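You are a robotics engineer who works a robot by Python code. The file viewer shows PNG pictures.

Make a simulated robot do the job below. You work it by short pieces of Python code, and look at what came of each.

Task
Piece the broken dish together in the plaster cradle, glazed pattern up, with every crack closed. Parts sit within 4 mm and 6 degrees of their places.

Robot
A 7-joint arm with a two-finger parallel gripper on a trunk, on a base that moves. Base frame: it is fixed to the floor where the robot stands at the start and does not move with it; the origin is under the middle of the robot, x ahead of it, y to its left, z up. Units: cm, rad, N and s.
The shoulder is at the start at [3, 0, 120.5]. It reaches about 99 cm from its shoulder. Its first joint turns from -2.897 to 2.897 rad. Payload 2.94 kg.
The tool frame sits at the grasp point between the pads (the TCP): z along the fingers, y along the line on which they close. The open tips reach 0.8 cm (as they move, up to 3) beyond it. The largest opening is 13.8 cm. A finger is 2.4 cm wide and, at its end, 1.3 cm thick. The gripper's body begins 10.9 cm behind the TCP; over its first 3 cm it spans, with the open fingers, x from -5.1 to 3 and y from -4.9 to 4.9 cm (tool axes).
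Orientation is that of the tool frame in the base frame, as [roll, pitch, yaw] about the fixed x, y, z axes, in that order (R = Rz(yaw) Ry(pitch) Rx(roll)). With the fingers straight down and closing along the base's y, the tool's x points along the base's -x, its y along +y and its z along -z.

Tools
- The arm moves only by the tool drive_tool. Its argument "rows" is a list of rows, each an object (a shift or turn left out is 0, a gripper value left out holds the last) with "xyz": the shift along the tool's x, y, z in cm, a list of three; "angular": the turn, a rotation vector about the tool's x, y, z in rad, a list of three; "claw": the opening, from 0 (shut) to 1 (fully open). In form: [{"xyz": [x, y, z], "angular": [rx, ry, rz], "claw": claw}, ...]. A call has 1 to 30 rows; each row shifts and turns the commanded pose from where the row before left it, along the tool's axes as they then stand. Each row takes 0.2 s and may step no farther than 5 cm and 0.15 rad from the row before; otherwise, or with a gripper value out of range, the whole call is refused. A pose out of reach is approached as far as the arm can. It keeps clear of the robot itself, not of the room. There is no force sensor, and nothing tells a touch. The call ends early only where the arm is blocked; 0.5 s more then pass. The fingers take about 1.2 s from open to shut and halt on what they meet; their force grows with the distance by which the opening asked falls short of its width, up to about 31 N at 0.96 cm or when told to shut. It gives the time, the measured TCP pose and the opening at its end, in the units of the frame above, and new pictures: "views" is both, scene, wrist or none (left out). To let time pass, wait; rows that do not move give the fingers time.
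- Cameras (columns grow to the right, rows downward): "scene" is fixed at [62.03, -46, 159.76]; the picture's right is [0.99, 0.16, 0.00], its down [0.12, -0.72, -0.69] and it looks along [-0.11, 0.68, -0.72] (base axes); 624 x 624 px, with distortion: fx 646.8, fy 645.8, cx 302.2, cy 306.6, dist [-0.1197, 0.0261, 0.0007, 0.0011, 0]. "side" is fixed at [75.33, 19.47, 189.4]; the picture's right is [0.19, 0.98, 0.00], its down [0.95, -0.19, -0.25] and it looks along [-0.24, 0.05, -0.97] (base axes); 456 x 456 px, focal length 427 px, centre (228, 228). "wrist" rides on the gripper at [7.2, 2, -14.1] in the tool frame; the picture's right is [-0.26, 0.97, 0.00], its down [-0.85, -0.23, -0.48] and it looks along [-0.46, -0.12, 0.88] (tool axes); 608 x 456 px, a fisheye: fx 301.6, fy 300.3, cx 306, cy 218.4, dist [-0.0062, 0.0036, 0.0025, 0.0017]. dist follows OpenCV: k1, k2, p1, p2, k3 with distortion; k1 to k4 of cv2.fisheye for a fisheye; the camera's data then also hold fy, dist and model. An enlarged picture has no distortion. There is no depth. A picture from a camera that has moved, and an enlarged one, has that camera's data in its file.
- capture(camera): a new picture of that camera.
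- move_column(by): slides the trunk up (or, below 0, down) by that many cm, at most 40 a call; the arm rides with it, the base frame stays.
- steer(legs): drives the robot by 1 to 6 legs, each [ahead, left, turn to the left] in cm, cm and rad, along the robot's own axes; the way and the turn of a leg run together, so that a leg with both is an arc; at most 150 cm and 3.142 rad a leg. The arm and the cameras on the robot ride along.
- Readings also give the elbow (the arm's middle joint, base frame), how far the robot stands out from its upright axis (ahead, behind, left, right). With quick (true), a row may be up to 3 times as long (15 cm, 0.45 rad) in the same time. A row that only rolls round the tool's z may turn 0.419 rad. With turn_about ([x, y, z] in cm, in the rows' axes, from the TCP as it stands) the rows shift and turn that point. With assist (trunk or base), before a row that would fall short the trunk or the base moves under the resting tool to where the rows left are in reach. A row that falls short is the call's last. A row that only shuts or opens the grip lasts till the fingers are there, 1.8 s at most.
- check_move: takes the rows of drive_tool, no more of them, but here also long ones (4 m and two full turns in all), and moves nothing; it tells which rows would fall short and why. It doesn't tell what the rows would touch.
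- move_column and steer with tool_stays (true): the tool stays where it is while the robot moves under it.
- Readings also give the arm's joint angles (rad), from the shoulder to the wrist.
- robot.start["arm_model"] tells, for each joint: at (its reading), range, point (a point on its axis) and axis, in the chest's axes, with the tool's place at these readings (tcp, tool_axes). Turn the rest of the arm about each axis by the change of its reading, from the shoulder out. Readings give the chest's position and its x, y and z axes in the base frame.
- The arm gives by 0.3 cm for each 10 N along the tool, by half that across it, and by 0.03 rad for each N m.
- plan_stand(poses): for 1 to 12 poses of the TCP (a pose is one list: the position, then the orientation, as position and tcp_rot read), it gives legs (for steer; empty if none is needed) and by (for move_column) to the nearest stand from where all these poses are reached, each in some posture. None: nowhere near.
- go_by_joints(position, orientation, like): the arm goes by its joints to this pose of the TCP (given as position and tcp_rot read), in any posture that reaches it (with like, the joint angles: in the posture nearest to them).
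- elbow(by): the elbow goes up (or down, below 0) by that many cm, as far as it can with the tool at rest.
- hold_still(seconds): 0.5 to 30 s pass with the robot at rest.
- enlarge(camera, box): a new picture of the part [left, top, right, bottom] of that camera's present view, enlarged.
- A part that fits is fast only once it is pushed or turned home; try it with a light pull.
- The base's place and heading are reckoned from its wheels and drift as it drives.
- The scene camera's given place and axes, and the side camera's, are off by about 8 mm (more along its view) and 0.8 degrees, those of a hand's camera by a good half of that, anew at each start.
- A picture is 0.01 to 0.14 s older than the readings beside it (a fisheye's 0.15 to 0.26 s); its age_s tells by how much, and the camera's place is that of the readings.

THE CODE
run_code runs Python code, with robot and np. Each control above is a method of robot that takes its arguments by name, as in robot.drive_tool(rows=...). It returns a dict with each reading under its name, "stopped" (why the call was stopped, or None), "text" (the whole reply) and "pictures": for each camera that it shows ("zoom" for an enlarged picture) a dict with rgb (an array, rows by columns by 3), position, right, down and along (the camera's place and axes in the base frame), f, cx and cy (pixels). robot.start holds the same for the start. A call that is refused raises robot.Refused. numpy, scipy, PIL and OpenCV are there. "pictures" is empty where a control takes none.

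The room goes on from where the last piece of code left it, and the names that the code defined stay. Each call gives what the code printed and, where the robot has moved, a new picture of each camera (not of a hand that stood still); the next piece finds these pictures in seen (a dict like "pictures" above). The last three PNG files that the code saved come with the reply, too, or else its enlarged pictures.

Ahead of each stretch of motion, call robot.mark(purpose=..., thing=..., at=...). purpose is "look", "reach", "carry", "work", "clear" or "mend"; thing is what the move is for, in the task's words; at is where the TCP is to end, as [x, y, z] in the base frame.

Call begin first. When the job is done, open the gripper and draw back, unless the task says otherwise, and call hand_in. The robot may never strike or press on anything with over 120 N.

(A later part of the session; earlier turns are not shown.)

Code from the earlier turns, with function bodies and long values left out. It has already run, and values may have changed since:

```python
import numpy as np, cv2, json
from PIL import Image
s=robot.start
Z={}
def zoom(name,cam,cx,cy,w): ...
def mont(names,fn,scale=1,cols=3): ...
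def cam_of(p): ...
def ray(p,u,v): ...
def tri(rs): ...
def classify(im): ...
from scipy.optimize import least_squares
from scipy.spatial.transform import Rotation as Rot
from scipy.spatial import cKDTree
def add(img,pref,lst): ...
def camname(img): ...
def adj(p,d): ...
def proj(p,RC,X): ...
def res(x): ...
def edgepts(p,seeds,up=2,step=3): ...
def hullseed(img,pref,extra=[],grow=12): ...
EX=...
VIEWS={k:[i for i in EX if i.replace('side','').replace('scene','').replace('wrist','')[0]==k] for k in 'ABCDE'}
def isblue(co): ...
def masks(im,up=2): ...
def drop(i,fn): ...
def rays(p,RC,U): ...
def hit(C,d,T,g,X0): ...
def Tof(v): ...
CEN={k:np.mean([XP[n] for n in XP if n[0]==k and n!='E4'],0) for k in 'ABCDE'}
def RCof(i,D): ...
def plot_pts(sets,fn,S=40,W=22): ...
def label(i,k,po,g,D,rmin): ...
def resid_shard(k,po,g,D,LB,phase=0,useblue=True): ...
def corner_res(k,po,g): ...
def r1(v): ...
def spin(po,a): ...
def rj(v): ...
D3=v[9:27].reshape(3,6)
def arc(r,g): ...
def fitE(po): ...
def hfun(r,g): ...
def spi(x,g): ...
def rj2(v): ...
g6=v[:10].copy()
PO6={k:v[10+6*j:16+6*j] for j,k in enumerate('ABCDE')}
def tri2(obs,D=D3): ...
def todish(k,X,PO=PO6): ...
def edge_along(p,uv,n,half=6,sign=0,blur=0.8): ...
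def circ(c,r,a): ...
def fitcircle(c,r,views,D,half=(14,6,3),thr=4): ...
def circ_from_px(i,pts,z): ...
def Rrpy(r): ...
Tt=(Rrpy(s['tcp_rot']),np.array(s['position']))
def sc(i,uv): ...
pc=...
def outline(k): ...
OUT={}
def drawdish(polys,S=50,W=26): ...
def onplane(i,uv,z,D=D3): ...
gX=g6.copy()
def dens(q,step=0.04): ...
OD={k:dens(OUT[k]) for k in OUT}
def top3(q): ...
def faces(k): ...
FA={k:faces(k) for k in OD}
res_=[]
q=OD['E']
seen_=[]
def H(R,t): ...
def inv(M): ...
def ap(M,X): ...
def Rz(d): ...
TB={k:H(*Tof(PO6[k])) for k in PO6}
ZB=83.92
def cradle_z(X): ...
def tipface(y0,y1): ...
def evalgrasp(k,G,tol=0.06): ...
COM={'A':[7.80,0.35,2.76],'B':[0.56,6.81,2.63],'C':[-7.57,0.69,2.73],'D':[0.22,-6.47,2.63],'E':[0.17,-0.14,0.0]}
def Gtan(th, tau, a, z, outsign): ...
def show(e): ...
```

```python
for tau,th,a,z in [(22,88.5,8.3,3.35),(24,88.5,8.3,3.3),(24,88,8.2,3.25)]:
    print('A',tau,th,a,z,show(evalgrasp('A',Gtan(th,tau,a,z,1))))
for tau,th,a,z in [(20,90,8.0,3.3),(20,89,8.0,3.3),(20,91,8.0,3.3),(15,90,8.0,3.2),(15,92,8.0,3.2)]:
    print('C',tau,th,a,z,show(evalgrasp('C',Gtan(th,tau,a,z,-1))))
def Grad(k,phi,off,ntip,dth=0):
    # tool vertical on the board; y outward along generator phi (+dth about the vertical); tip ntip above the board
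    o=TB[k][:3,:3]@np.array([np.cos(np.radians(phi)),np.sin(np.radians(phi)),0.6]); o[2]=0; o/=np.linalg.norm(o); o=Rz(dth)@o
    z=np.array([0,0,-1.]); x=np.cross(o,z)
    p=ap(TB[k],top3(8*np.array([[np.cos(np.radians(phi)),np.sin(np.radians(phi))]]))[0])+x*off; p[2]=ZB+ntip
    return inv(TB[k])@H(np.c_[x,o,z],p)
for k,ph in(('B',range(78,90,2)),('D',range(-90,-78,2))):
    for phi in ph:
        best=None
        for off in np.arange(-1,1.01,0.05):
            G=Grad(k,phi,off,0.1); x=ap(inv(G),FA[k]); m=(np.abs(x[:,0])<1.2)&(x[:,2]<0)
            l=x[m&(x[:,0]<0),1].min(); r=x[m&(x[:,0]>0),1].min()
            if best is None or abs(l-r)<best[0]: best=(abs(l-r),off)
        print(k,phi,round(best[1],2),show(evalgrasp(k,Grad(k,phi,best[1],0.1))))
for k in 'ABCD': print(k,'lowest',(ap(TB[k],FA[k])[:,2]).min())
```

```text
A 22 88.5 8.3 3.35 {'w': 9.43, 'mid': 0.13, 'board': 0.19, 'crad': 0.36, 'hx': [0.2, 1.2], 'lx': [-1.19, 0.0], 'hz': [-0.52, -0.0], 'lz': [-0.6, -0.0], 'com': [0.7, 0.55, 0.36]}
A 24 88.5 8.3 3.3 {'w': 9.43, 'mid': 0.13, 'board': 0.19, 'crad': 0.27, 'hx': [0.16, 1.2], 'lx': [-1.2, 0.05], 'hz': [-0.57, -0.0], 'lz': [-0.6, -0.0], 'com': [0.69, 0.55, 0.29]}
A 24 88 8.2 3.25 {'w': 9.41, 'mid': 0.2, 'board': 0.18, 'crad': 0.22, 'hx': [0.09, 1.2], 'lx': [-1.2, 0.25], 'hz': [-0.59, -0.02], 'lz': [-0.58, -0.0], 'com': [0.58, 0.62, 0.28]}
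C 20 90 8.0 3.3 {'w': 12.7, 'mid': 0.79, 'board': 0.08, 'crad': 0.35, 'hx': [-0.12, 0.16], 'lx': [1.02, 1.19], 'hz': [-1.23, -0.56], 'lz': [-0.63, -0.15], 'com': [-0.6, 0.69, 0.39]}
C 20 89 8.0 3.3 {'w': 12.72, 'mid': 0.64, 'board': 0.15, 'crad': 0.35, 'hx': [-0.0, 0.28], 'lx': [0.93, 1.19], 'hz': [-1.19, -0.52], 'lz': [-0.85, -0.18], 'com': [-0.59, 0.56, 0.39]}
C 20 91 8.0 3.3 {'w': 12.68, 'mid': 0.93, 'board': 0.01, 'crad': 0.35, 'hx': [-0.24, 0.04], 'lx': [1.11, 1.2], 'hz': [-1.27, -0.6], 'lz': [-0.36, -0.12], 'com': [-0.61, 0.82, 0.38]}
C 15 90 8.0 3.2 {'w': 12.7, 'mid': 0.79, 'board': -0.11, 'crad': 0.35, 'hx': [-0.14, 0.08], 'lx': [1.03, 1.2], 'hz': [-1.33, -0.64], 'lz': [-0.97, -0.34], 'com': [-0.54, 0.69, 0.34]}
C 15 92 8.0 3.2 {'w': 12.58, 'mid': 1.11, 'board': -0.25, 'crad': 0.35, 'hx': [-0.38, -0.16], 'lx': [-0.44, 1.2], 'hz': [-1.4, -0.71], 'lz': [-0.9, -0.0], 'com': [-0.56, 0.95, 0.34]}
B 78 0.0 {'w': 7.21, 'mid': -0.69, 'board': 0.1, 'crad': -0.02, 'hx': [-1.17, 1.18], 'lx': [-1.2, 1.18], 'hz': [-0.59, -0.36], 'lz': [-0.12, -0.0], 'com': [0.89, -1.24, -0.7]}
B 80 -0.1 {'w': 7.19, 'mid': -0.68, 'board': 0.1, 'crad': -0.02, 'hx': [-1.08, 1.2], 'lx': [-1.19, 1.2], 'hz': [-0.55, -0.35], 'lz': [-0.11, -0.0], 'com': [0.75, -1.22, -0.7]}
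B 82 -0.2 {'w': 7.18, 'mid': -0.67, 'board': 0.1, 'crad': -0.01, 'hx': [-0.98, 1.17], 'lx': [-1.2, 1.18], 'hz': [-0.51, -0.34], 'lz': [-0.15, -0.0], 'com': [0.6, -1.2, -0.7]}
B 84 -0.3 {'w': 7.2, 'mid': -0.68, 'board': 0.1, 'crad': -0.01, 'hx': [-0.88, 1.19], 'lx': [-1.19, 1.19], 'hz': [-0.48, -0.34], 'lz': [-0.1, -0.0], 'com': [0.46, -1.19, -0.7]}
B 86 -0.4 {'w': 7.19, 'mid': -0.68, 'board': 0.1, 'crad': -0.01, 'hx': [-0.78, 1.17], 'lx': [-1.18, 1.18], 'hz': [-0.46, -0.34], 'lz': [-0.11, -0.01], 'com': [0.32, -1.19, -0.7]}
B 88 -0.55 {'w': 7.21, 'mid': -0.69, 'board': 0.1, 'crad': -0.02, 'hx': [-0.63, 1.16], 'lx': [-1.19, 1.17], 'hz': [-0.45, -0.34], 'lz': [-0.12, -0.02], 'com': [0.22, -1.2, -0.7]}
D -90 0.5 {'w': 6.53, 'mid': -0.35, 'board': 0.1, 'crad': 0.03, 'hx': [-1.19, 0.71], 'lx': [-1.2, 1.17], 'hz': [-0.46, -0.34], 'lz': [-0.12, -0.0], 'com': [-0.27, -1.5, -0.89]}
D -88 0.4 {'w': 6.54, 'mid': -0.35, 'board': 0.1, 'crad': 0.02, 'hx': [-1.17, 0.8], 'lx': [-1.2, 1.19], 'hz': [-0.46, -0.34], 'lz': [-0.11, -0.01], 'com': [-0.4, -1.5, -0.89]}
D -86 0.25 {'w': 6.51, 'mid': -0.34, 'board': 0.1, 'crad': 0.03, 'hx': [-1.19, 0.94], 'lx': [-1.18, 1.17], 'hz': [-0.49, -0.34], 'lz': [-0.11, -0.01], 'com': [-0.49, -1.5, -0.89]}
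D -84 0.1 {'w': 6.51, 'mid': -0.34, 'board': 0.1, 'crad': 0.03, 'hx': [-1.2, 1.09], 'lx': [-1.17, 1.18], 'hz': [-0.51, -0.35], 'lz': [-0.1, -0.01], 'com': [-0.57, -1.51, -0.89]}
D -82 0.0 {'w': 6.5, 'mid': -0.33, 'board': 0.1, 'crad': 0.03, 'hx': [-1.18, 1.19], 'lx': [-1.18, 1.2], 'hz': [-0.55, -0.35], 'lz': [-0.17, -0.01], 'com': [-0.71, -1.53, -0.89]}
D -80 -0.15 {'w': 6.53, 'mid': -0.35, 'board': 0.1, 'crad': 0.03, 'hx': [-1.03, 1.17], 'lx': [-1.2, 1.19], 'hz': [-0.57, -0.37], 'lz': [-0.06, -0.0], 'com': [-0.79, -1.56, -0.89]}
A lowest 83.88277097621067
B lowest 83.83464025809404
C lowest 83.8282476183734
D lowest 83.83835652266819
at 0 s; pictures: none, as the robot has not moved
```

```python
ZB=83.88
def center(k,G):
    e=evalgrasp(k,G); return G@H(np.eye(3),[0,e['mid'],0]),e['w']
def flip(G): return G@H(Rz(180),[0,0,0])
GR={}
GR['A']=center('A',Gtan(88.5,25,8.25,3.3,1))
GR['C']=center('C',Gtan(92,27,7.75,3.22,-1))
GR['B']=center('B',Grad('B',84,-0.3,0.1))
GR['D']=center('D',Grad('D',-87,0.32,0.1))
y=np.array([np.cos(np.radians(52)),np.sin(np.radians(52)),0]); z=np.array([0,0,-1.]); xe=np.array([y[1],-y[0],0])
GR['E']=center('E',H(np.c_[np.cross(y,z),y,z],xe*0.7+[0,0,0.3]))
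PSI=-60
TC=H(Rz(PSI),[69.807,-0.26,85.09])
want={'E':84.5,'A':218,'C':140,'B':206,'D':211}
def yaw_y(M): return np.degrees(np.arctan2(M[1,1],M[0,1]))%360
for k in 'EACBD':
    G,w=GR[k]
    if abs((yaw_y(TB[k]@G)-want[k]+180)%360-180)>90: G=flip(G)
    GR[k]=(G,w); print(k,round(w,2),'pick',(TB[k]@G)[:3,3],round(yaw_y(TB[k]@G)),(TB[k]@G)[:3,2],'place',(TC@G)[:3,3],round(yaw_y(TC@G)),(TC@G)[:3,2]); print('   ',show(evalgrasp(k,G)))
AM=s['arm_model']; q0=np.array(AM['at']); PT=np.array(AM['point']); AX=np.array(AM['axis']); AX/=np.linalg.norm(AX,axis=1)[:,None]; RNG=np.array(AM['range'])
T0=H(np.array(AM['tool_axes']).T,AM['tcp'])
def fk(q,pts=False):
    M=np.eye(4); Ps=[]
    for i in range(7):
        Ps.append(ap(M,PT[i])); R=Rot.from_rotvec(AX[i]*(q[i]-q0[i])).as_matrix(); M=M@H(R,PT[i]-R@PT[i])
    return (M@T0,np.array(Ps)) if pts else M@T0
def ik(T,qi):
    def f(q):
        M=fk(q); return np.r_[M[:3,3]-T[:3,3],30*Rot.from_matrix(M[:3,:3].T@T[:3,:3]).as_rotvec(),0.02*(q-qi),0.1*q[2]]
    so=least_squares(f,np.clip(qi,RNG[:,0]+1e-3,RNG[:,1]-1e-3),bounds=(RNG[:,0],RNG[:,1])); return so.x,np.linalg.norm(so.fun[:6])
for (u,v,zc) in[(16,-2,120.5),(16,-2,112)]:
    ch=H(Rz(30),[u*.867-v*.498,u*.498+v*.867,zc]); q=q0.copy(); print('stand',ch[:3,3])
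    for k in 'EACBD':
        for nm,M in(('pick',TB[k]),('place',TC)):
            T=M@GR[k][0]@H(np.eye(3),[0,0,-2]); q,e=ik(inv(ch)@T,q); print(k,nm,q.round(2),round(e,2))
def pose6(T): return list(map(float,np.r_[T[:3,3],Rot.from_matrix(T[:3,:3]).as_euler('xyz')]))
print(robot.plan_stand(poses=[pose6(M@GR[k][0]@H(np.eye(3),[0,0,-2])) for k in 'EACBD' for M in(TB[k],TC)])['text'])
```

```text
E 8.76 pick [65.972 28.285 84.917] 84 [-0.001  0.001 -1.   ] place [69.691 -0.951 85.39 ] 172 [ 0.  0. -1.]
    {'w': 8.76, 'mid': 0.0, 'board': 1.03, 'crad': -0.98, 'hx': [-1.17, 1.19], 'lx': [-1.17, -1.02], 'hz': [-0.74, -0.01], 'lz': [-0.53, -0.0], 'com': [-0.48, -0.01, 0.3]}
A 9.43 pick [54.72  19.949 84.639] 217 [-0.11   0.048 -0.993] place [73.856 -7.449 88.39 ] 208 [ 0.202 -0.371 -0.906]
    {'w': 9.43, 'mid': 0.0, 'board': 0.28, 'crad': 0.25, 'hx': [-0.03, 1.2], 'lx': [-1.2, -0.1], 'hz': [-0.55, -0.0], 'lz': [-0.56, -0.0], 'com': [-0.65, -0.43, 0.29]}
C 12.57 pick [57.624 44.562 84.709] 147 [-0.098 -0.011 -0.995] place [66.647  6.904 88.31 ] 212 [-0.241  0.385 -0.891]
    {'w': 12.57, 'mid': 0.0, 'board': 0.18, 'crad': 0.14, 'hx': [-1.18, 0.2], 'lx': [-0.34, 0.02], 'hz': [-0.5, -0.01], 'lz': [-1.28, -0.64], 'com': [0.41, 0.16, 0.34]}
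B 7.22 pick [46.313 35.058 83.98 ] 204 [ 0.  0. -1.] place [76.908  2.582 87.333] 204 [ 0.462  0.224 -0.858]
    {'w': 7.22, 'mid': 0.0, 'board': 0.1, 'crad': -0.06, 'hx': [-1.19, 1.19], 'lx': [-1.19, 0.88], 'hz': [-0.1, -0.0], 'lz': [-0.52, -0.38], 'com': [-0.46, 0.5, -0.74]}
D 6.54 pick [70.944 47.07  83.98 ] 211 [-0. -0. -1.] place [63.325 -4.848 87.507] 213 [-0.433 -0.274 -0.858]
    {'w': 6.54, 'mid': 0.0, 'board': 0.1, 'crad': -0.02, 'hx': [-1.2, 0.86], 'lx': [-1.17, 1.19], 'hz': [-0.51, -0.38], 'lz': [-0.11, -0.01], 'com': [-0.44, -1.15, -0.93]}
stand [ 14.868   6.234 120.5  ]
E pick [ 0.1   0.88 -0.03  1.66  0.04  0.61  0.46] 0.0
E place [ 0.73  0.87  0.05  1.65 -0.07  0.62 -1.55] 0.0
A pick [ 0.31  0.72  0.05  2.06  0.09  0.45 -2.05] 0.0
A place [ 0.56  0.83 -0.07  1.74 -0.78  0.45 -1.45] 0.0
C pick [-0.18  0.97  0.02  1.47  0.06  0.79 -0.33] 0.0
C place [ 0.76  0.97  0.04  1.44  0.34  1.09 -2.55] 0.0
B pick [-0.3   0.71 -0.07  2.13  0.15  0.31 -1.37] 0.0
B place [ 1.15  0.9   0.48  1.85  0.3   0.07 -2.67] 0.0
D pick [-0.11  1.23  0.    0.91 -0.    1.   -1.48] 0.0
D place [ 0.59  1.03 -0.02  1.37 -0.32  1.2  -2.04] 0.0
stand [ 14.868   6.234 112.   ]
E pick [ 0.1   0.71 -0.03  1.67  0.03  0.76  0.48] 0.0
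E place [ 0.71  0.71  0.03  1.66 -0.03  0.78 -1.57] 0.0
A pick [ 0.29  0.51  0.03  2.08  0.1   0.65 -2.04] 0.0
A place [ 0.58  0.66 -0.04  1.75 -0.64  0.58 -1.64] 0.0
C pick [-0.18  0.81  0.01  1.49  0.06  0.93 -0.32] 0.0
C place [ 0.75  0.81  0.03  1.46  0.33  1.23 -2.51] 0.0
B pick [-0.25  0.49 -0.02  2.15  0.02  0.5  -1.25] 0.0
B place [ 0.96  0.65  0.23  1.88  0.8   0.29 -3.  ] 0.0
D pick [-0.12  1.09 -0.03  0.94  0.03  1.11 -1.5 ] 0.0
D place [ 0.59  0.87 -0.02  1.4  -0.31  1.33 -2.08] 0.0
legs: [[22.5, 0.0, 0.0]]
by: 0.0
at 0 s; pictures: scene, wrist, side
```

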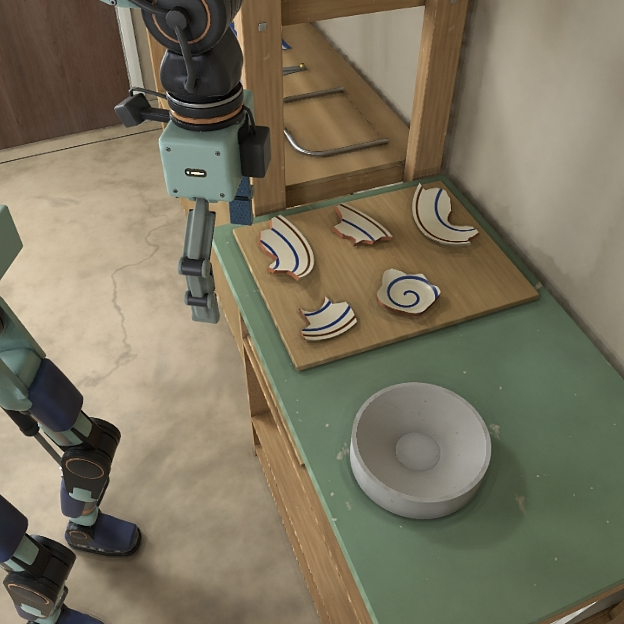

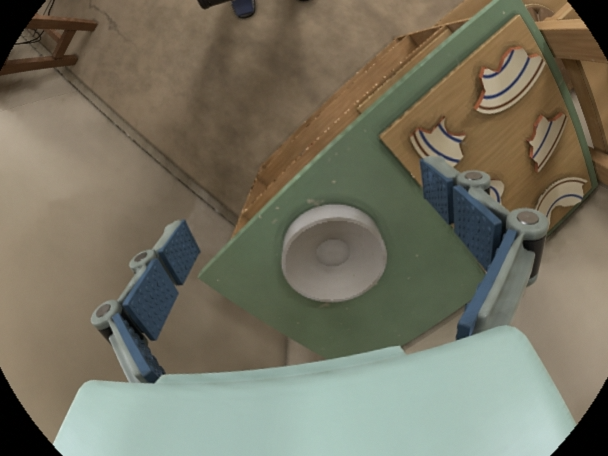

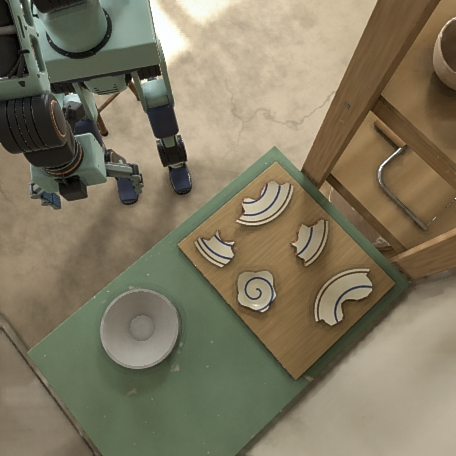

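```python
for (u,v,zc,psi) in[(14,-3,104,-60),(14,-3,104,-70),(13,-2,102,-65),(15,-6,104,-65)]:
    TCt=H(Rz(psi),TC[:3,3]); ch=H(Rz(30),[u*.867-v*.498,u*.498+v*.867,zc]); q=q0.copy(); print('stand',ch[:3,3],psi)
    for k in 'EACBD':
        for nm,M in(('pick',TB[k]),('place',TCt)):
            T=M@GR[k][0]@H(np.eye(3),[0,0,-2]); q,e=ik(inv(ch)@T,q); T2=T.copy(); T2[2,3]+=10; q2,e2=ik(inv(ch)@T2,q)
            print(k,nm,q.round(2),round(e,2),'| up',q2[[3,5,6]].round(2),round(e2,2),'elbow',ap(ch,fk(q,True)[1][3]).round(0))
```

```text
stand [ 13.632   4.371 104.   ] -60
E pick [ 0.08  0.63 -0.02  1.55  0.02  0.97  0.51] 0.0 | up [1.43 1.2  0.52] 0.0 elbow [ 38.  16. 131.]
E place [ 0.67  0.6   0.02  1.58 -0.02  0.96 -1.55] 0.0 | up [ 1.45  1.2  -1.56] 0.0 elbow [ 39.   3. 132.]
A pick [ 0.25  0.38  0.02  1.98  0.09  0.87 -1.98] 0.0 | up [ 1.87  1.14 -1.96] 0.0 elbow [ 32.  10. 136.]
A place [ 0.55  0.55 -0.03  1.66 -0.52  0.77 -1.77] 0.0 | up [ 1.54  0.98 -1.9 ] 0.0 elbow [ 38.   5. 133.]
C pick [-0.2   0.74  0.01  1.34  0.06  1.13 -0.3 ] 0.0 | up [ 1.21  1.36 -0.29] 0.0 elbow [ 36.  24. 128.]
C place [ 0.71  0.72  0.02  1.37  0.34  1.39 -2.42] 0.0 | up [ 1.24  1.6  -2.35] 0.0 elbow [ 42.   1. 129.]
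B pick [-0.24  0.35  0.    2.04 -0.    0.74 -1.22] 0.0 | up [ 1.93  1.02 -1.22] 0.0 elbow [ 28.  17. 137.]
B place [ 0.75  0.5   0.03  1.82  0.71  0.48 -2.78] 0.0 | up [ 1.72  0.69 -2.54] 0.0 elbow [ 36.   1. 134.]
D pick [-0.13  1.1  -0.03  0.69  0.02  1.35 -1.48] 0.0 | up [ 0.34  1.67 -1.47] 0.0 elbow [ 43.  26. 117.]
D place [ 0.56  0.78 -0.01  1.31 -0.29  1.5  -2.11] 0.0 | up [ 1.19  1.72 -2.17] 0.0 elbow [ 44.   5. 127.]
stand [ 13.632   4.371 104.   ] -70
E pick [ 0.08  0.63 -0.02  1.55  0.02  0.97  0.51] 0.0 | up [1.43 1.2  0.52] 0.0 elbow [ 38.  16. 131.]
E place [ 0.66  0.6   0.02  1.58 -0.01  0.96 -1.37] 0.0 | up [ 1.46  1.2  -1.38] 0.0 elbow [ 39.   3. 132.]
A pick [ 0.25  0.38  0.03  1.98  0.09  0.87 -1.98] 0.0 | up [ 1.87  1.14 -1.96] 0.0 elbow [ 32.  10. 136.]
A place [ 0.54  0.56 -0.03  1.64 -0.53  0.85 -1.6 ] 0.0 | up [ 1.51  1.07 -1.73] 0.0 elbow [ 38.   5. 133.]
C pick [-0.19  0.75  0.01  1.34  0.06  1.13 -0.3 ] 0.0 | up [ 1.21  1.36 -0.29] 0.0 elbow [ 36.  24. 128.]
C place [ 0.72  0.7   0.02  1.41  0.39  1.32 -2.29] 0.0 | up [ 1.27  1.54 -2.21] 0.0 elbow [ 42.   1. 129.]
B pick [-0.24  0.35  0.01  2.04 -0.    0.74 -1.22] 0.0 | up [ 1.93  1.02 -1.22] 0.0 elbow [ 28.  17. 137.]
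B place [ 0.74  0.49  0.04  1.85  0.62  0.38 -2.53] 0.0 | up [ 1.75  0.6  -2.3 ] 0.0 elbow [ 36.   2. 134.]
D pick [-0.13  1.1  -0.02  0.69  0.02  1.35 -1.48] 0.0 | up [ 0.34  1.67 -1.47] 0.0 elbow [ 43.  26. 117.]
D place [ 0.58  0.8  -0.01  1.28 -0.22  1.55 -1.98] 0.0 | up [ 1.16  1.77 -2.02] 0.0 elbow [ 44.   4. 127.]
stand [ 12.267   4.74  102.   ] -65
E pick [ 0.1   0.63 -0.02  1.48  0.02  1.03  0.49] 0.0 | up [1.34 1.27 0.5 ] 0.0 elbow [ 37.  16. 129.]
E place [ 0.67  0.61  0.02  1.5  -0.01  1.03 -1.47] 0.0 | up [ 1.35  1.27 -1.47] 0.0 elbow [ 38.   3. 130.]
A pick [ 0.26  0.37  0.02  1.92  0.08  0.94 -1.99] 0.0 | up [ 1.79  1.2  -1.97] 0.0 elbow [ 31.  11. 134.]
A place [ 0.56  0.56 -0.03  1.57 -0.5   0.87 -1.73] 0.0 | up [ 1.43  1.09 -1.86] 0.0 elbow [ 37.   5. 131.]
C pick [-0.18  0.74  0.01  1.28  0.05  1.2  -0.31] 0.0 | up [ 1.13  1.43 -0.3 ] 0.0 elbow [ 35.  24. 126.]
C place [ 0.72  0.73  0.02  1.3   0.36  1.43 -2.33] 0.0 | up [ 1.14  1.65 -2.25] 0.0 elbow [ 41.   1. 127.]
B pick [-0.21  0.33  0.01  2.   -0.    0.81 -1.25] 0.0 | up [ 1.87  1.08 -1.25] 0.0 elbow [ 26.  16. 135.]
B place [ 0.74  0.49  0.02  1.77  0.6   0.49 -2.58] 0.0 | up [ 1.65  0.71 -2.38] 0.0 elbow [ 34.   2. 132.]
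D pick [-0.11  1.15 -0.02  0.54  0.02  1.46 -1.49] 0.0 | up [ 0.19  1.75 -1.49] 0.91 elbow [ 42.  26. 114.]
D place [ 0.57  0.81 -0.01  1.2  -0.26  1.6  -2.07] 0.0 | up [ 1.05  1.83 -2.12] 0.0 elbow [ 43.   5. 124.]
stand [ 15.993   2.268 104.   ] -65
E pick [ 0.03  0.6  -0.02  1.6   0.02  0.94  0.56] 0.0 | up [1.48 1.18 0.57] 0.0 elbow [ 39.  15. 132.]
E place [ 0.63  0.54  0.02  1.69 -0.01  0.92 -1.43] 0.0 | up [ 1.56  1.16 -1.44] 0.0 elbow [ 40.   2. 133.]
A pick [ 0.19  0.35  0.03  2.04  0.1   0.85 -1.93] 0.0 | up [ 1.92  1.12 -1.9 ] 0.0 elbow [ 33.   9. 137.]
A place [ 0.51  0.5  -0.03  1.75 -0.55  0.79 -1.61] 0.0 | up [ 1.62  1.01 -1.76] 0.0 elbow [ 39.   4. 134.]
C pick [-0.25  0.74  0.01  1.36  0.06  1.12 -0.25] 0.0 | up [ 1.23  1.35 -0.24] 0.0 elbow [ 38.  22. 128.]
C place [ 0.69  0.64  0.02  1.51  0.38  1.29 -2.36] 0.0 | up [ 1.39  1.51 -2.27] 0.0 elbow [ 43.  -0. 131.]
B pick [-0.32  0.35  0.01  2.05 -0.    0.74 -1.14] 0.0 | up [ 1.93  1.02 -1.15] 0.0 elbow [ 29.  15. 137.]
B place [ 0.71  0.44  0.03  1.94  0.72  0.38 -2.69] 0.0 | up [ 1.83  0.6  -2.4 ] 0.0 elbow [ 37.   0. 135.]
D pick [-0.18  1.07 -0.03  0.75  0.02  1.32 -1.44] 0.0 | up [ 0.48  1.6  -1.43] 0.0 elbow [ 44.  25. 118.]
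D place [ 0.53  0.72 -0.02  1.42 -0.24  1.48 -2.  ] 0.0 | up [ 1.3   1.7  -2.05] 0.0 elbow [ 45.   3. 129.]
at 0 s; pictures: none, as the robot has not moved
```

```python
robot.mark(purpose='reach',thing='centre shard of the dish',at=[53.6,29.6,99.3])
r=robot.steer(legs=[[15.2,1.9,0.52]]); print(r['text'])
if not r['stopped']:
    r=robot.move_column(by=-15); print(r['text'])
last=r
```

```text
t: 1.9
position: [53.43, 28.35, 114.32]
tcp_rot: [-3.141, 0.0, -2.641]
opening: 13.81
joint angles: [-0.162, 0.208, -0.157, 1.857, 0.037, 1.08, -0.009]
elbow: [25.02, 13.0, 154.83]
trunk travel left (down, up): [-42.5, 2.9]
robot x, y, heading: [13.07, 5.8, 0.504]
stands out: [51.2, 28.3, 28.3, 28.3]
chest position: [13.43, 5.32, 120.48]
chest axes: [[0.8775, 0.4795, 0.0002], [-0.4795, 0.8775, 0.0002], [-0.0001, -0.0003, 1.0]]
t: 4.3
position: [53.5, 28.38, 99.36]
tcp_rot: [-3.141, 0.0, -2.641]
opening: 13.81
joint angles: [-0.162, 0.208, -0.159, 1.855, 0.037, 1.08, -0.009]
elbow: [24.89, 12.84, 140.12]
trunk travel left (down, up): [-27.5, 17.9]
robot x, y, heading: [13.1, 5.82, 0.504]
stands out: [51.3, 28.3, 28.3, 28.3]
chest position: [13.58, 5.45, 105.49]
chest axes: [[0.8773, 0.4799, 0.0], [-0.4799, 0.8773, 0.0], [0.0, 0.0, 1.0]]
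at 4 s; pictures: scene, wrist, side
```

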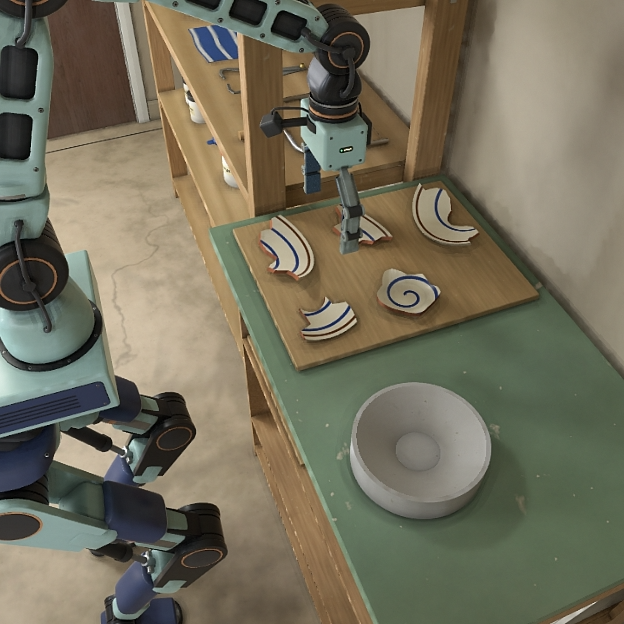

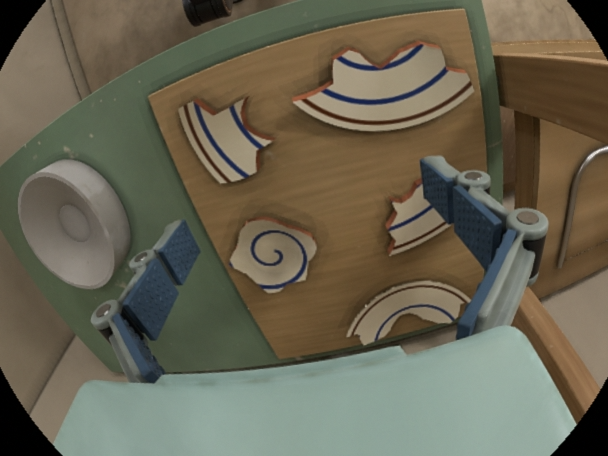

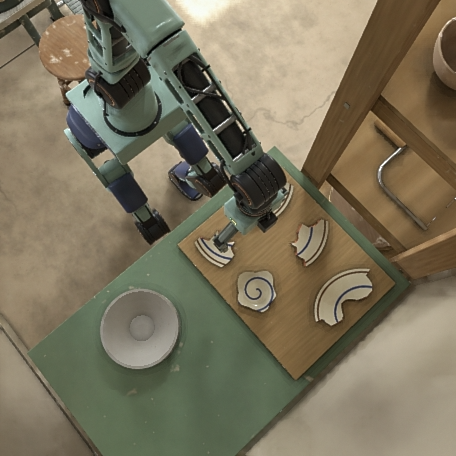

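```python
MODEL={}
for k in 'ABCDE':
    sets=[]
    for i in VIEWS[k]:
        U,N,CO=edgepts(Z[i],hullseed(i,k,EX[i]),step=2); RC=RCof(i,D3); T=Tof(PO6[k])
        x=hit(*rays(Z[i],RC,U),T,g6,CEN[k]); xt=hit(*rays(Z[i],RC,U+np.c_[-N[:,1],N[:,0]]*0.5),T,g6,CEN[k])-x; xn=hit(*rays(Z[i],RC,U+N*0.5),T,g6,CEN[k])-x
        xt/=np.linalg.norm(xt,axis=1)[:,None]; xn-=xt*(xn*xt).sum(1)[:,None]; xn/=np.linalg.norm(xn,axis=1)[:,None]
        sets.append((x,xt,xn))
    keep=[]
    for j,(x,xt,xn) in enumerate(sets):
        oth=np.vstack([q[0] for jj,q in enumerate(sets) if jj!=j]); d,_=cKDTree(oth).query(x); m=d<0.05
        keep.append(np.c_[x,xt,xn][m])
    MODEL[k]=np.vstack(keep); print(k,len(MODEL[k]))
def camT(RC): R,C=RC; return H(R.T,C)     # cam->V
def RCfromT(T): return T[:3,:3].T,T[:3,3]
TV0=H(Tt[0],Tt[1]+np.array([-0.302,-0.153,-0.089]))
XCAM=inv(TV0)@camT(RCof('wristA',D3)); print(XCAM)
FIX={'side':camT(RCof('sideA',D3)),'scene':camT(RCof('sceneA',D3))}
def Tread(r): return H(Rrpy(r['tcp_rot']),np.array(r['position'],float))
def projraw(p0,Tc,X):
    """project V points into the raw (distorted) picture p0"""
    x=ap(inv(Tc),X)
    if p0.get('model')=='fisheye':
        rr=np.hypot(x[:,0],x[:,1]); th=np.arctan2(rr,x[:,2]); k=p0['dist']; td=th*(1+k[0]*th**2+k[1]*th**4+k[2]*th**6+k[3]*th**8)
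        return np.c_[p0['f']*td*x[:,0]/rr+p0['cx'],p0['fy']*td*x[:,1]/rr+p0['cy']]
    a=x[:,:2]/x[:,2:]
    if 'dist' in p0:
        r2=(a**2).sum(1)[:,None]; a=a*(1+p0['dist'][0]*r2+p0['dist'][1]*r2**2)
    return np.c_[p0['f']*a[:,0]+p0['cx'],p0.get('fy',p0['f'])*a[:,1]+p0['cy']]
RAW=s['pictures']
def shot(cam,Tc,X,margin=1.15,minw=None):
    p0=RAW[cam]; h,w=p0['rgb'].shape[:2]; uv=projraw(p0,Tc,X); lo=np.maximum(uv.min(0),0); hi=np.minimum(uv.max(0),[w,h])
    sz=int(min(max((hi-lo).max()*margin,minw or max(h,w)/6),h)); c=(lo+hi)/2
    l=int(np.clip(c[0]-sz/2,0,w-sz)); t=int(np.clip(c[1]-sz/2,0,h-sz))
    return robot.enlarge(camera=cam,box=[l,t,l+sz,t+sz])['pictures']['zoom']
def alledges(p,step=4):
    h,w=p['rgb'].shape[:2]; U,N,CO=edgepts(p,[(0,0),(w,0),(w,h),(0,h)],step=step)
    if len(U)==0: return np.zeros((0,2)),np.zeros((0,2))
    m=(U[:,0]>4)&(U[:,1]>4)&(U[:,0]<w-5)&(U[:,1]<h-5); return U[m],N[m]
def dT(v): return H(Rot.from_rotvec(v[:3]).as_matrix(),v[3:6])
def match(p,E,Tck,k,gate):
    """Tck: dish->cam. returns model pts, image pts, normals"""
    M=MODEL[k]; I=(np.eye(3),np.zeros(3)); x=ap(Tck,M[:,:3]); ok=x[:,2]>2
    M=M[ok]
    if len(M)==0 or len(E[0])==0: return np.zeros((0,3)),np.zeros((0,2)),np.zeros((0,2))
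    uv=proj(p,I,ap(Tck,M[:,:3])); t=proj(p,I,ap(Tck,M[:,:3]+.02*M[:,3:6]))-uv; n0=proj(p,I,ap(Tck,M[:,:3]+.02*M[:,6:9]))-uv
    t/=np.linalg.norm(t,axis=1)[:,None]; n=np.c_[t[:,1],-t[:,0]]; n*=np.sign((n*n0).sum(1))[:,None]
    wv=gate*1.2; d,j=cKDTree(np.c_[uv,n*wv]).query(np.c_[E[0],E[1]*wv]); m=d<gate
    return M[j[m],:3],E[0][m],n[j[m]]
def icp(items,nv,gates=(40,25,15,8,5,3,3),prior=None,v0=None):
    """items: (pic,edges,k,fn(v)->dish->cam)"""
    v=np.zeros(nv) if v0 is None else v0; I=(np.eye(3),np.zeros(3))
    for g in gates:
        ms=[match(p,E,fn(v),k,g) for p,E,k,fn in items]
        def f(v): return np.concatenate([((proj(p,I,ap(fn(v),m[0]))-m[1])*m[2]).sum(1) for (p,E,k,fn),m in zip(items,ms)]+([prior(v)] if prior else [v*1e-2]))
        so=least_squares(f,v,loss='cauchy',f_scale=max(g/5,0.6),x_scale='jac',max_nfev=15); v=so.x
    return v,[len(m[0]) for m in ms],float(np.median(np.abs(so.fun)))
def overlay(items,v,fn_,extra=None,size=608):
    ims={}
    for p,E,k,fn in items:
        im=ims.setdefault(id(p),cv2.resize(p['rgb'],(size,size),interpolation=cv2.INTER_CUBIC)); s_=size/p['rgb'].shape[0]
        x=ap(fn(v),MODEL[k][::9,:3]); x=x[x[:,2]>2]
        for q in (proj(p,(np.eye(3),np.zeros(3)),x)+.5)*s_-.5:
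            if 0<=q[0]<size-1 and 0<=q[1]<size-1: im[int(round(q[1])),int(round(q[0]))]=(255,0,255); im[int(round(q[1]))-1,int(round(q[0]))]=(255,0,255)
    L=list(ims.values()); c=3 if len(L)!=4 else 2
    while len(L)>c and len(L)%c: L.append(np.zeros_like(L[0]))
    Image.fromarray(np.vstack([np.hstack(L[j:j+c]) for j in range(0,len(L),c)])).save(fn_)
POSE=dict(TB)   # present dish->V pose of each shard
BV=H(np.eye(3),[-0.30,-0.15,-0.09])  # base->V
def locate_hand(r,ks,fn_=None,gates=(40,25,15,8,5,3,3)):
    Tg=BV@Tread(r); items=[]
    for k in ks:
        p=shot('wrist',Tg@XCAM,ap(POSE[k],top3(OD[k]))); E=alledges(p)
        items.append((p,E,k,(lambda k:lambda v:inv(Tg@dT(v)@XCAM)@POSE[k])(k)))
    v,n,e=icp(items,6,gates=gates)
    if fn_: overlay(items,v,fn_)
    print('hand fit',v,n,round(e,2)); return Tg@dT(v),items
TVh,items=locate_hand(last,'ABCDE','h1.png')
Tb=Tread(last); print('V-B',TVh[:3,3]-Tb[:3,3],np.degrees(Rot.from_matrix(TVh[:3,:3]@Tb[:3,:3].T).as_rotvec()))
LOG=[(Tb,TVh)]
```

```text
A 5463
B 7731
C 4554
D 7451
E 3692
[[ -0.264  -0.849  -0.458   7.162]
 [  0.965  -0.234  -0.122   2.117]
 [ -0.004  -0.474   0.881 -14.234]
 [  0.      0.      0.      1.   ]]
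hand fit [-0.001  0.001 -0.007 -0.445  0.265  0.085] [1704, 1308, 848, 1268, 1523] 0.13
V-B [-0.037  0.296 -0.175] [0.011 0.081 0.38 ]
at 4 s; pictures: h1.png
```

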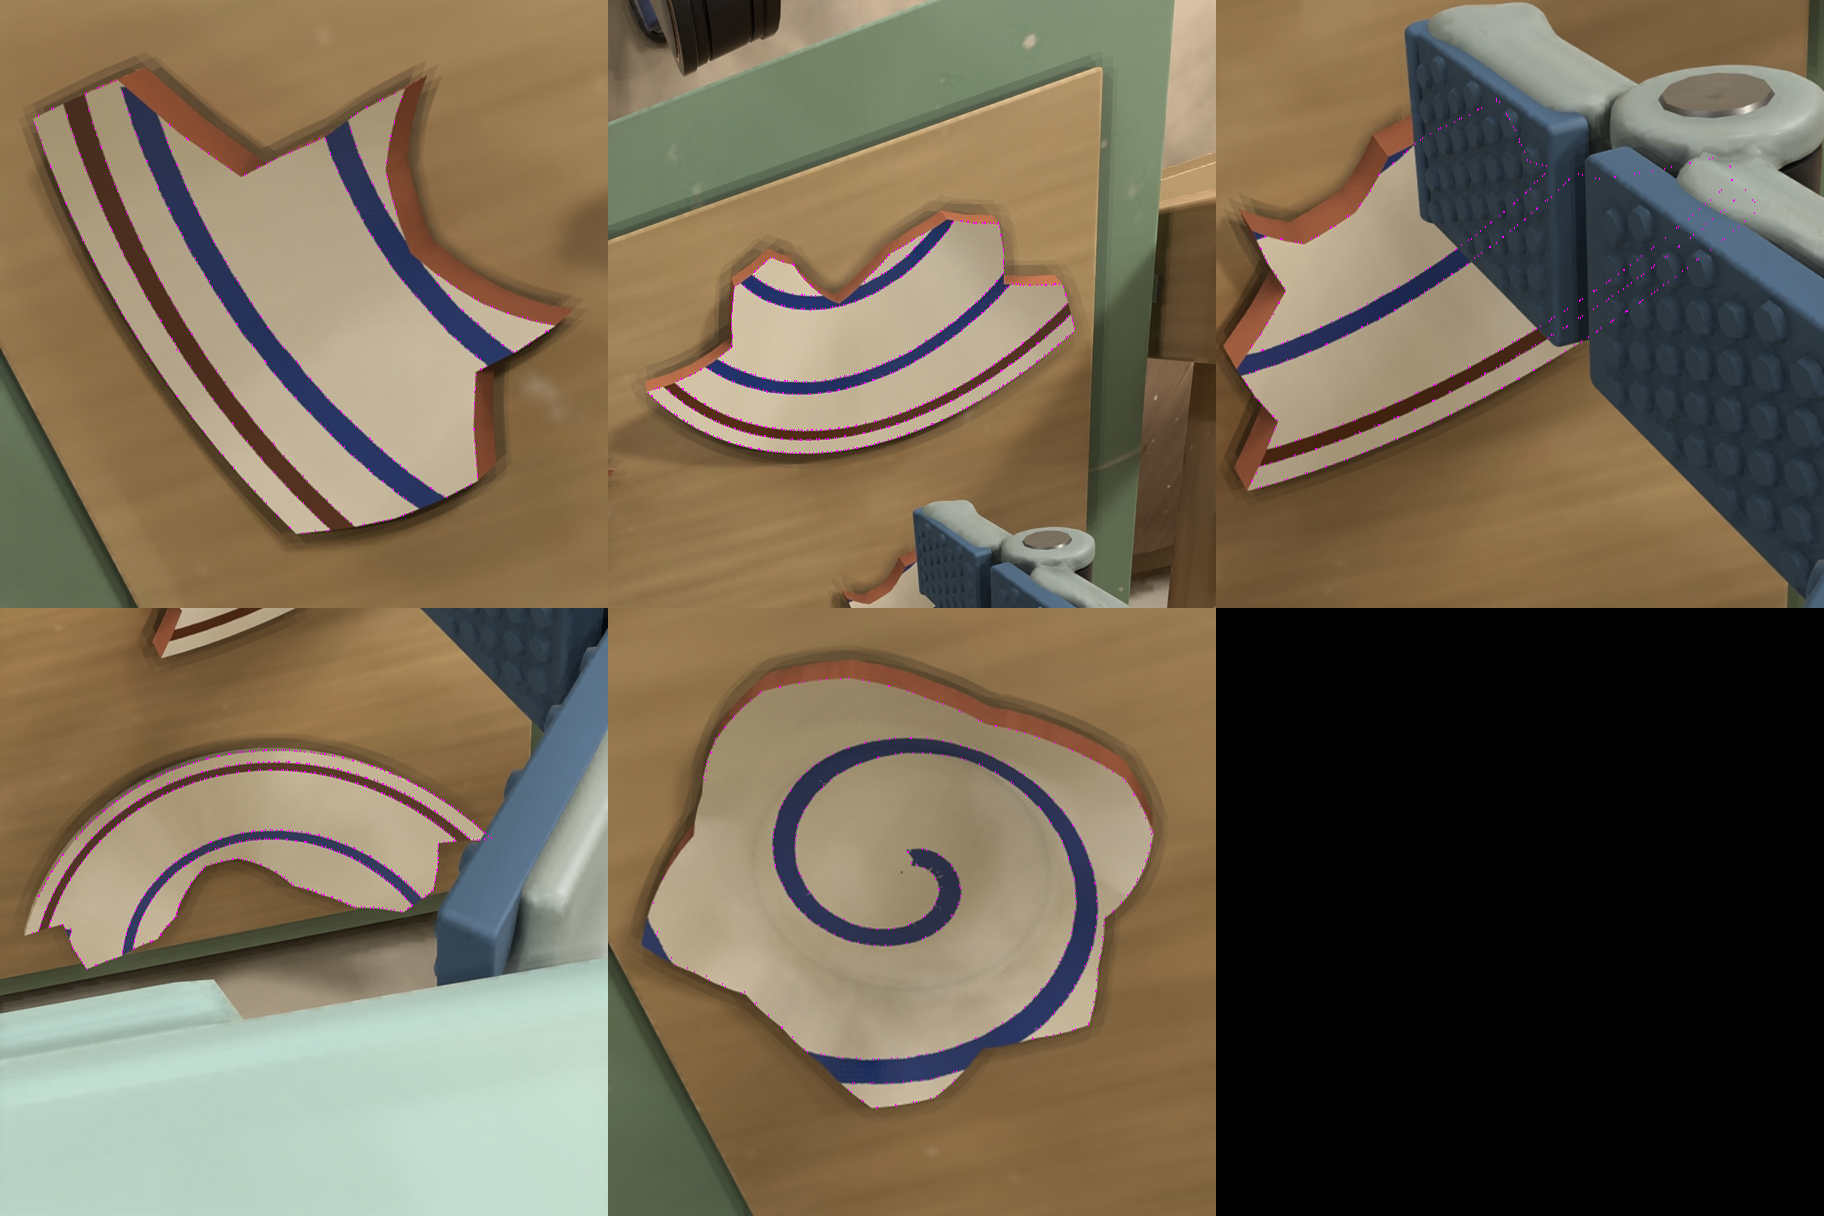

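```python
def setBV(Tb,TV):
    global BV
    yaw=Rot.from_matrix(TV[:3,:3]@Tb[:3,:3].T).as_rotvec()[2]; R=Rz(np.degrees(yaw)); BV=H(R,TV[:3,3]-R@Tb[:3,3])
setBV(Tb,TVh)
def tr(x=0,y=0,z=0): return H(np.eye(3),[x,y,z])
def up(T,dz): return tr(0,0,dz)@T
def sstep(t): t=np.clip(t,0,1); return 0.5-0.5*np.cos(np.pi*t)
CLAW=1.0
def plan(T0,segs,claws=()):
    """T0 start pose (V). segs: (target pose, t_start, duration), overlapped. claws: (value,t_start,duration)"""
    prev=T0; ds=[]
    for T,t0,du in segs:
        ds.append((T[:3,3]-prev[:3,3],Rot.from_matrix(T[:3,:3]@prev[:3,:3].T).as_rotvec(),t0,du)); prev=T
    tend=max([t0+du for _,t0,du in segs]+[t0+du for _,t0,du in claws]); n=int(np.ceil(tend/0.2-1e-6))
    rows=[];Ts=[];Tp=T0
    for j in range(1,n+1):
        t=0.2*j; p=T0[:3,3].copy(); R=T0[:3,:3].copy()
        for dp,w,t0,du in ds:
            a=sstep((t-t0)/du); p=p+a*dp; R=Rot.from_rotvec(a*w).as_matrix()@R
        T=H(R,p); d=inv(Tp)@T; row={'xyz':[float(a) for a in d[:3,3]],'angular':[float(a) for a in Rot.from_matrix(d[:3,:3]).as_rotvec()]}
        if claws and t>claws[0][1]+1e-6:
            c=CLAW; pc_=CLAW
            for val,t0,du in claws: c+=(val-pc_)*np.clip((t-t0)/du,0,1); pc_=val
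            row['claw']=float(np.clip(c,0,1))
        rows.append(row);Ts.append(T);Tp=T
    mx=max(np.linalg.norm(r['xyz']) for r in rows); ma=max(np.linalg.norm(r['angular']) for r in rows)
    print(f'{n} rows, max step {mx:.2f} cm {ma:.3f} rad')
    return rows,Ts
def toB(TV): return [float(a) for a in (inv(BV)@TV)[:3,3]]
def run(rows,check=True):
    global last,CLAW
    if check:
        c=robot.check_move(rows=rows); print('check:',c['text'][:300])
    last=robot.drive_tool(rows=rows)
    for r in rows:
        if 'claw' in r: CLAW=r['claw']
    print({k:last[k] for k in('t','stopped','position','tcp_rot','opening','joint angles')}); return last
def ztip(op): # first guess
    return 3.0-(7.0-np.sqrt(49-(op/2-1.8)**2))
GR['E']=center('E',H(GR['E'][0][:3,:3],xe*0.6+[0,0,0.45])); print(show(evalgrasp('E',GR['E'][0])))
Tg=POSE['E']@GR['E'][0]@tr(z=-ztip(8.6))
Tpre=up(Tg,3.2); Tn=BV@Tread(last)
mid=Tpre.copy(); mid[2,3]=Tn[2,3]-4
rows,Ts=plan(Tn,[(mid,0,1.6),(Tpre,0.8,1.2)],[(0.78,0.2,1.0)])
print(robot.check_move(rows=rows)['text'])
robot.mark(purpose='reach',thing='centre shard of the dish',at=toB(Tg))
run(rows,False); print('aim',toB(Tpre))
```

```text
{'w': 8.85, 'mid': 0.0, 'board': 1.18, 'crad': -0.83, 'hx': [-1.19, -1.04], 'lx': [-1.19, -1.03], 'hz': [-0.44, -0.01], 'lz': [-0.42, -0.01], 'com': [-0.38, -0.01, 0.45]}
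10 rows, max step 2.64 cm 0.116 rad
every row is in reach
{'t': 6.6, 'stopped': None, 'position': [66.06, 28.0, 90.76], 'tcp_rot': [-3.14, 0.002, 3.045], 'opening': 10.78, 'joint angles': [-0.084, 0.599, -0.258, 1.539, 0.166, 1.025, 0.38]}
aim [66.108024261781, 27.893570582808902, 90.98062651953266]
at 7 s; pictures: scene, wrist, side
```

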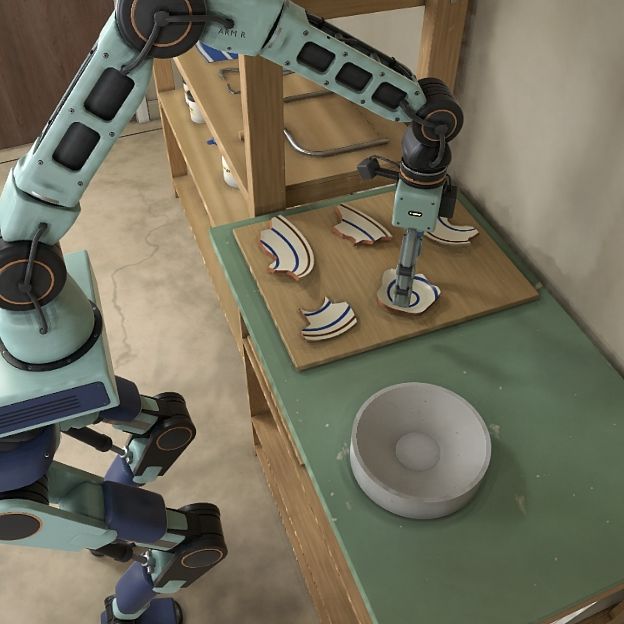

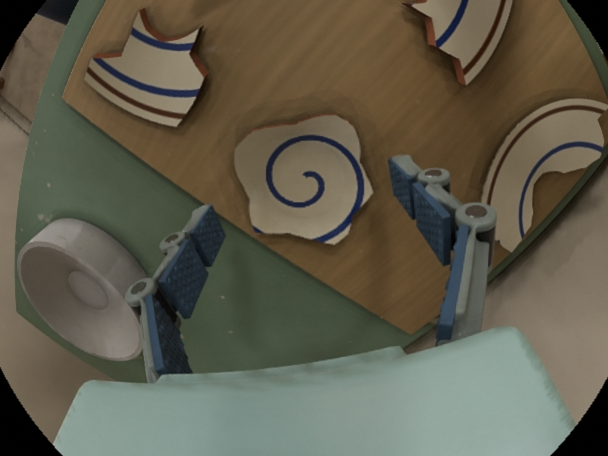

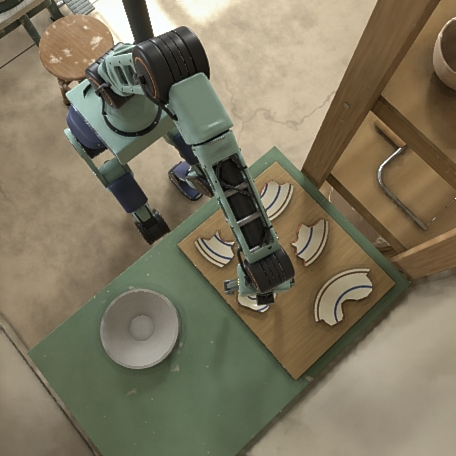

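```python
TVh,items=locate_hand(last,'AED',None,gates=(25,15,8,5,3,3))
Tb=Tread(last); LOG.append((Tb,TVh)); print('pred',(BV@Tb)[:3,3],'vis',TVh[:3,3],'aim',Tpre[:3,3],np.degrees(Rot.from_matrix(TVh[:3,:3]@Tpre[:3,:3].T).as_rotvec()))
def padpics(op,zt,fn,half=1.9):
    ims=[];ps=[]
    for sy in(-1,1):
        X=np.array([[sx*half,sy*(op/2+dy),zt+dz] for sx in(-1,1) for dy in(-.3,1.5) for dz in(-1.5,.7)])
        p=shot('wrist',XCAM,X,minw=60); ps.append(p); im=p['rgb'].copy()
        for sx in(-1,1):
            q=proj(p,RCfromT(XCAM),np.array([sx*1.2,sy*(op/2+0.07),zt])); cv2.drawMarker(im,tuple(np.int32(np.round(q))),(255,0,0),cv2.MARKER_CROSS,12,1)
        ims.append(im)
    Image.fromarray(np.hstack(ims)).save(fn); return ps
pp=padpics(10.78,ztip(10.78),'p1.png'); print(ztip(10.78))
```

```text
hand fit [ 0.001  0.001  0.003 -0.123 -0.117 -0.329] [1390, 1610, 1462] 0.11
pred [66.025 28.379 90.585] vis [66.136 28.252 90.915] aim [66.074 28.273 90.806] [-0.205 -0.086  0.22 ]
2.0093177649380465
at 7 s; pictures: p1.png
```

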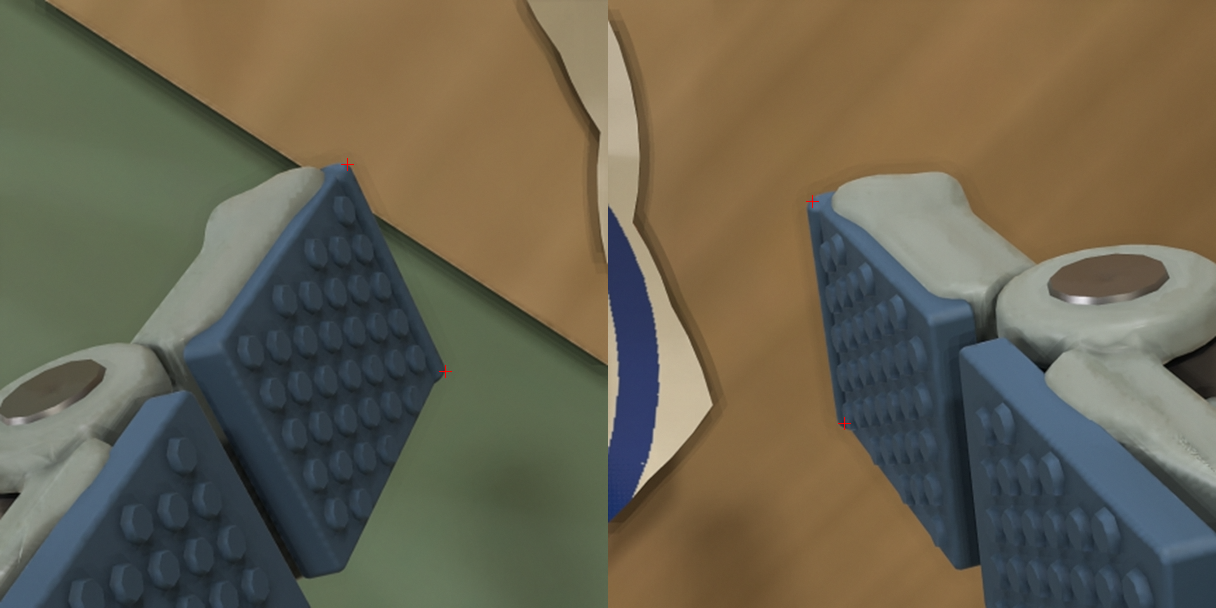

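```python
def padfit(ps,obs):
    out=[]
    for p,sy,o in zip(ps,(-1,1),obs):
        f=lambda v:np.concatenate([proj(p,RCfromT(XCAM),np.array([sx*1.195,sy*v[0],v[1]]))-np.array(uv) for sx,uv in zip((1,-1),o)])
        so=least_squares(f,[5,2]); out.append(so.x); print(sy,so.x,so.fun.round(1))
    return out
padfit(pp,[[(347,165),(443,371)],[(201,203),(232,425)]])
padfit([Z['wristPL'],Z['wristPR']],[[pc['L+'][0][1],pc['L-'][0][1]],[pc['R+'][0][1],pc['R-'][0][1]]])
# fingertip's back, seen by the fixed scene camera
Xf=ap(TVh,np.array([[sx*2,-5.4-dy,2+dz] for sx in(-1,1) for dy in(0,1.5) for dz in(-3,1)]))
p=shot('scene',FIX['scene'],Xf,minw=60); im=p['rgb'].copy()
for sx in(-1,1):
    for y in(5.39,6.69):
        q=proj(p,RCfromT(FIX['scene']),ap(TVh,[sx*1.2,-y,2.0])); cv2.drawMarker(im,tuple(np.int32(np.round(q))),(255,0,0),cv2.MARKER_CROSS,12,1)
Image.fromarray(im).save('p2.png')
```

```text
-1 [5.469 2.002] [-0.7 -0.1  0.8  0. ]
1 [5.418 1.978] [-0.3  0.3  0.3 -0.3]
-1 [6.976 0.758] [-0.2  0.1  0.2 -0.1]
1 [6.981 0.853] [ 0.4  1.5 -0.3 -1.3]
at 7 s; pictures: p2.png
```

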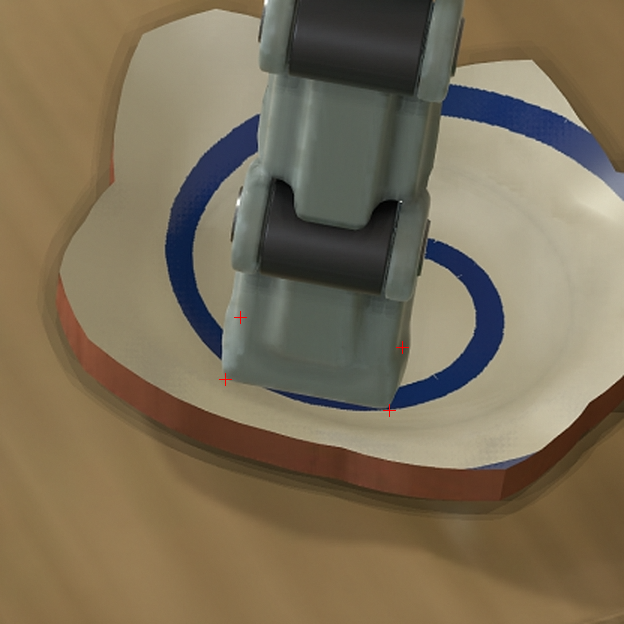

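```python
rows,Ts=plan(TVh,[(Tg,0,1.0)],[(0.72,0.4,0.6)])
rows+= [{'claw':0.59},{},{}]
robot.mark(purpose='reach',thing='centre shard of the dish',at=toB(Tg))
run(rows,False)
TVh,items=locate_hand(last,'ACD',None,gates=(25,15,8,5,3,3)); LOG.append((Tread(last),TVh))
print('vis',TVh[:3,3],'aim',Tg[:3,3])
def locate_shard(k,Tk,cams,TVh=None,fn_=None,gates=(30,20,12,8,5,3,3)):
    items=[]; c=np.array(COM[k])
    for cam in cams:
        Tc=TVh@XCAM if cam=='wrist' else FIX[cam]
        p=shot(cam,Tc,ap(Tk,top3(OD[k]))); E=alledges(p)
        items.append((p,E,k,(lambda Tc:lambda v:inv(Tc)@Tk@tr(*c)@dT(v)@tr(*-c))(Tc)))
    v,n,e=icp(items,6,gates=gates)
    if fn_: overlay(items,v,fn_)
    print('shard fit',k,'rot deg',np.degrees(v[:3]),'shift',v[3:],n,round(e,2)); return Tk@tr(*c)@dT(v)@tr(*-c)
TE=locate_shard('E',POSE['E'],['wrist','scene'],TVh,'e1.png')
pp=padpics(last['opening'],ztip(last['opening']),'p3.png')
```

```text
5 rows, max step 1.02 cm 0.002 rad
{'t': 8.8, 'stopped': None, 'position': [66.15, 27.98, 87.72], 'tcp_rot': [3.137, -0.003, 3.037], 'opening': 8.79, 'joint angles': [-0.072, 0.642, -0.246, 1.569, 0.187, 0.955, 0.37]}
hand fit [ 0.    -0.001  0.001 -0.039 -0.106  0.149] [873, 1207, 1475] 0.1
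vis [66.144 28.252 87.395] aim [66.074 28.273 87.606]
shard fit E rot deg [ 0.019 -0.094 -0.077] shift [0.02  0.014 0.002] [1580, 718] 0.14
at 9 s; pictures: scene, wrist, side, e1.png, p3.png
```

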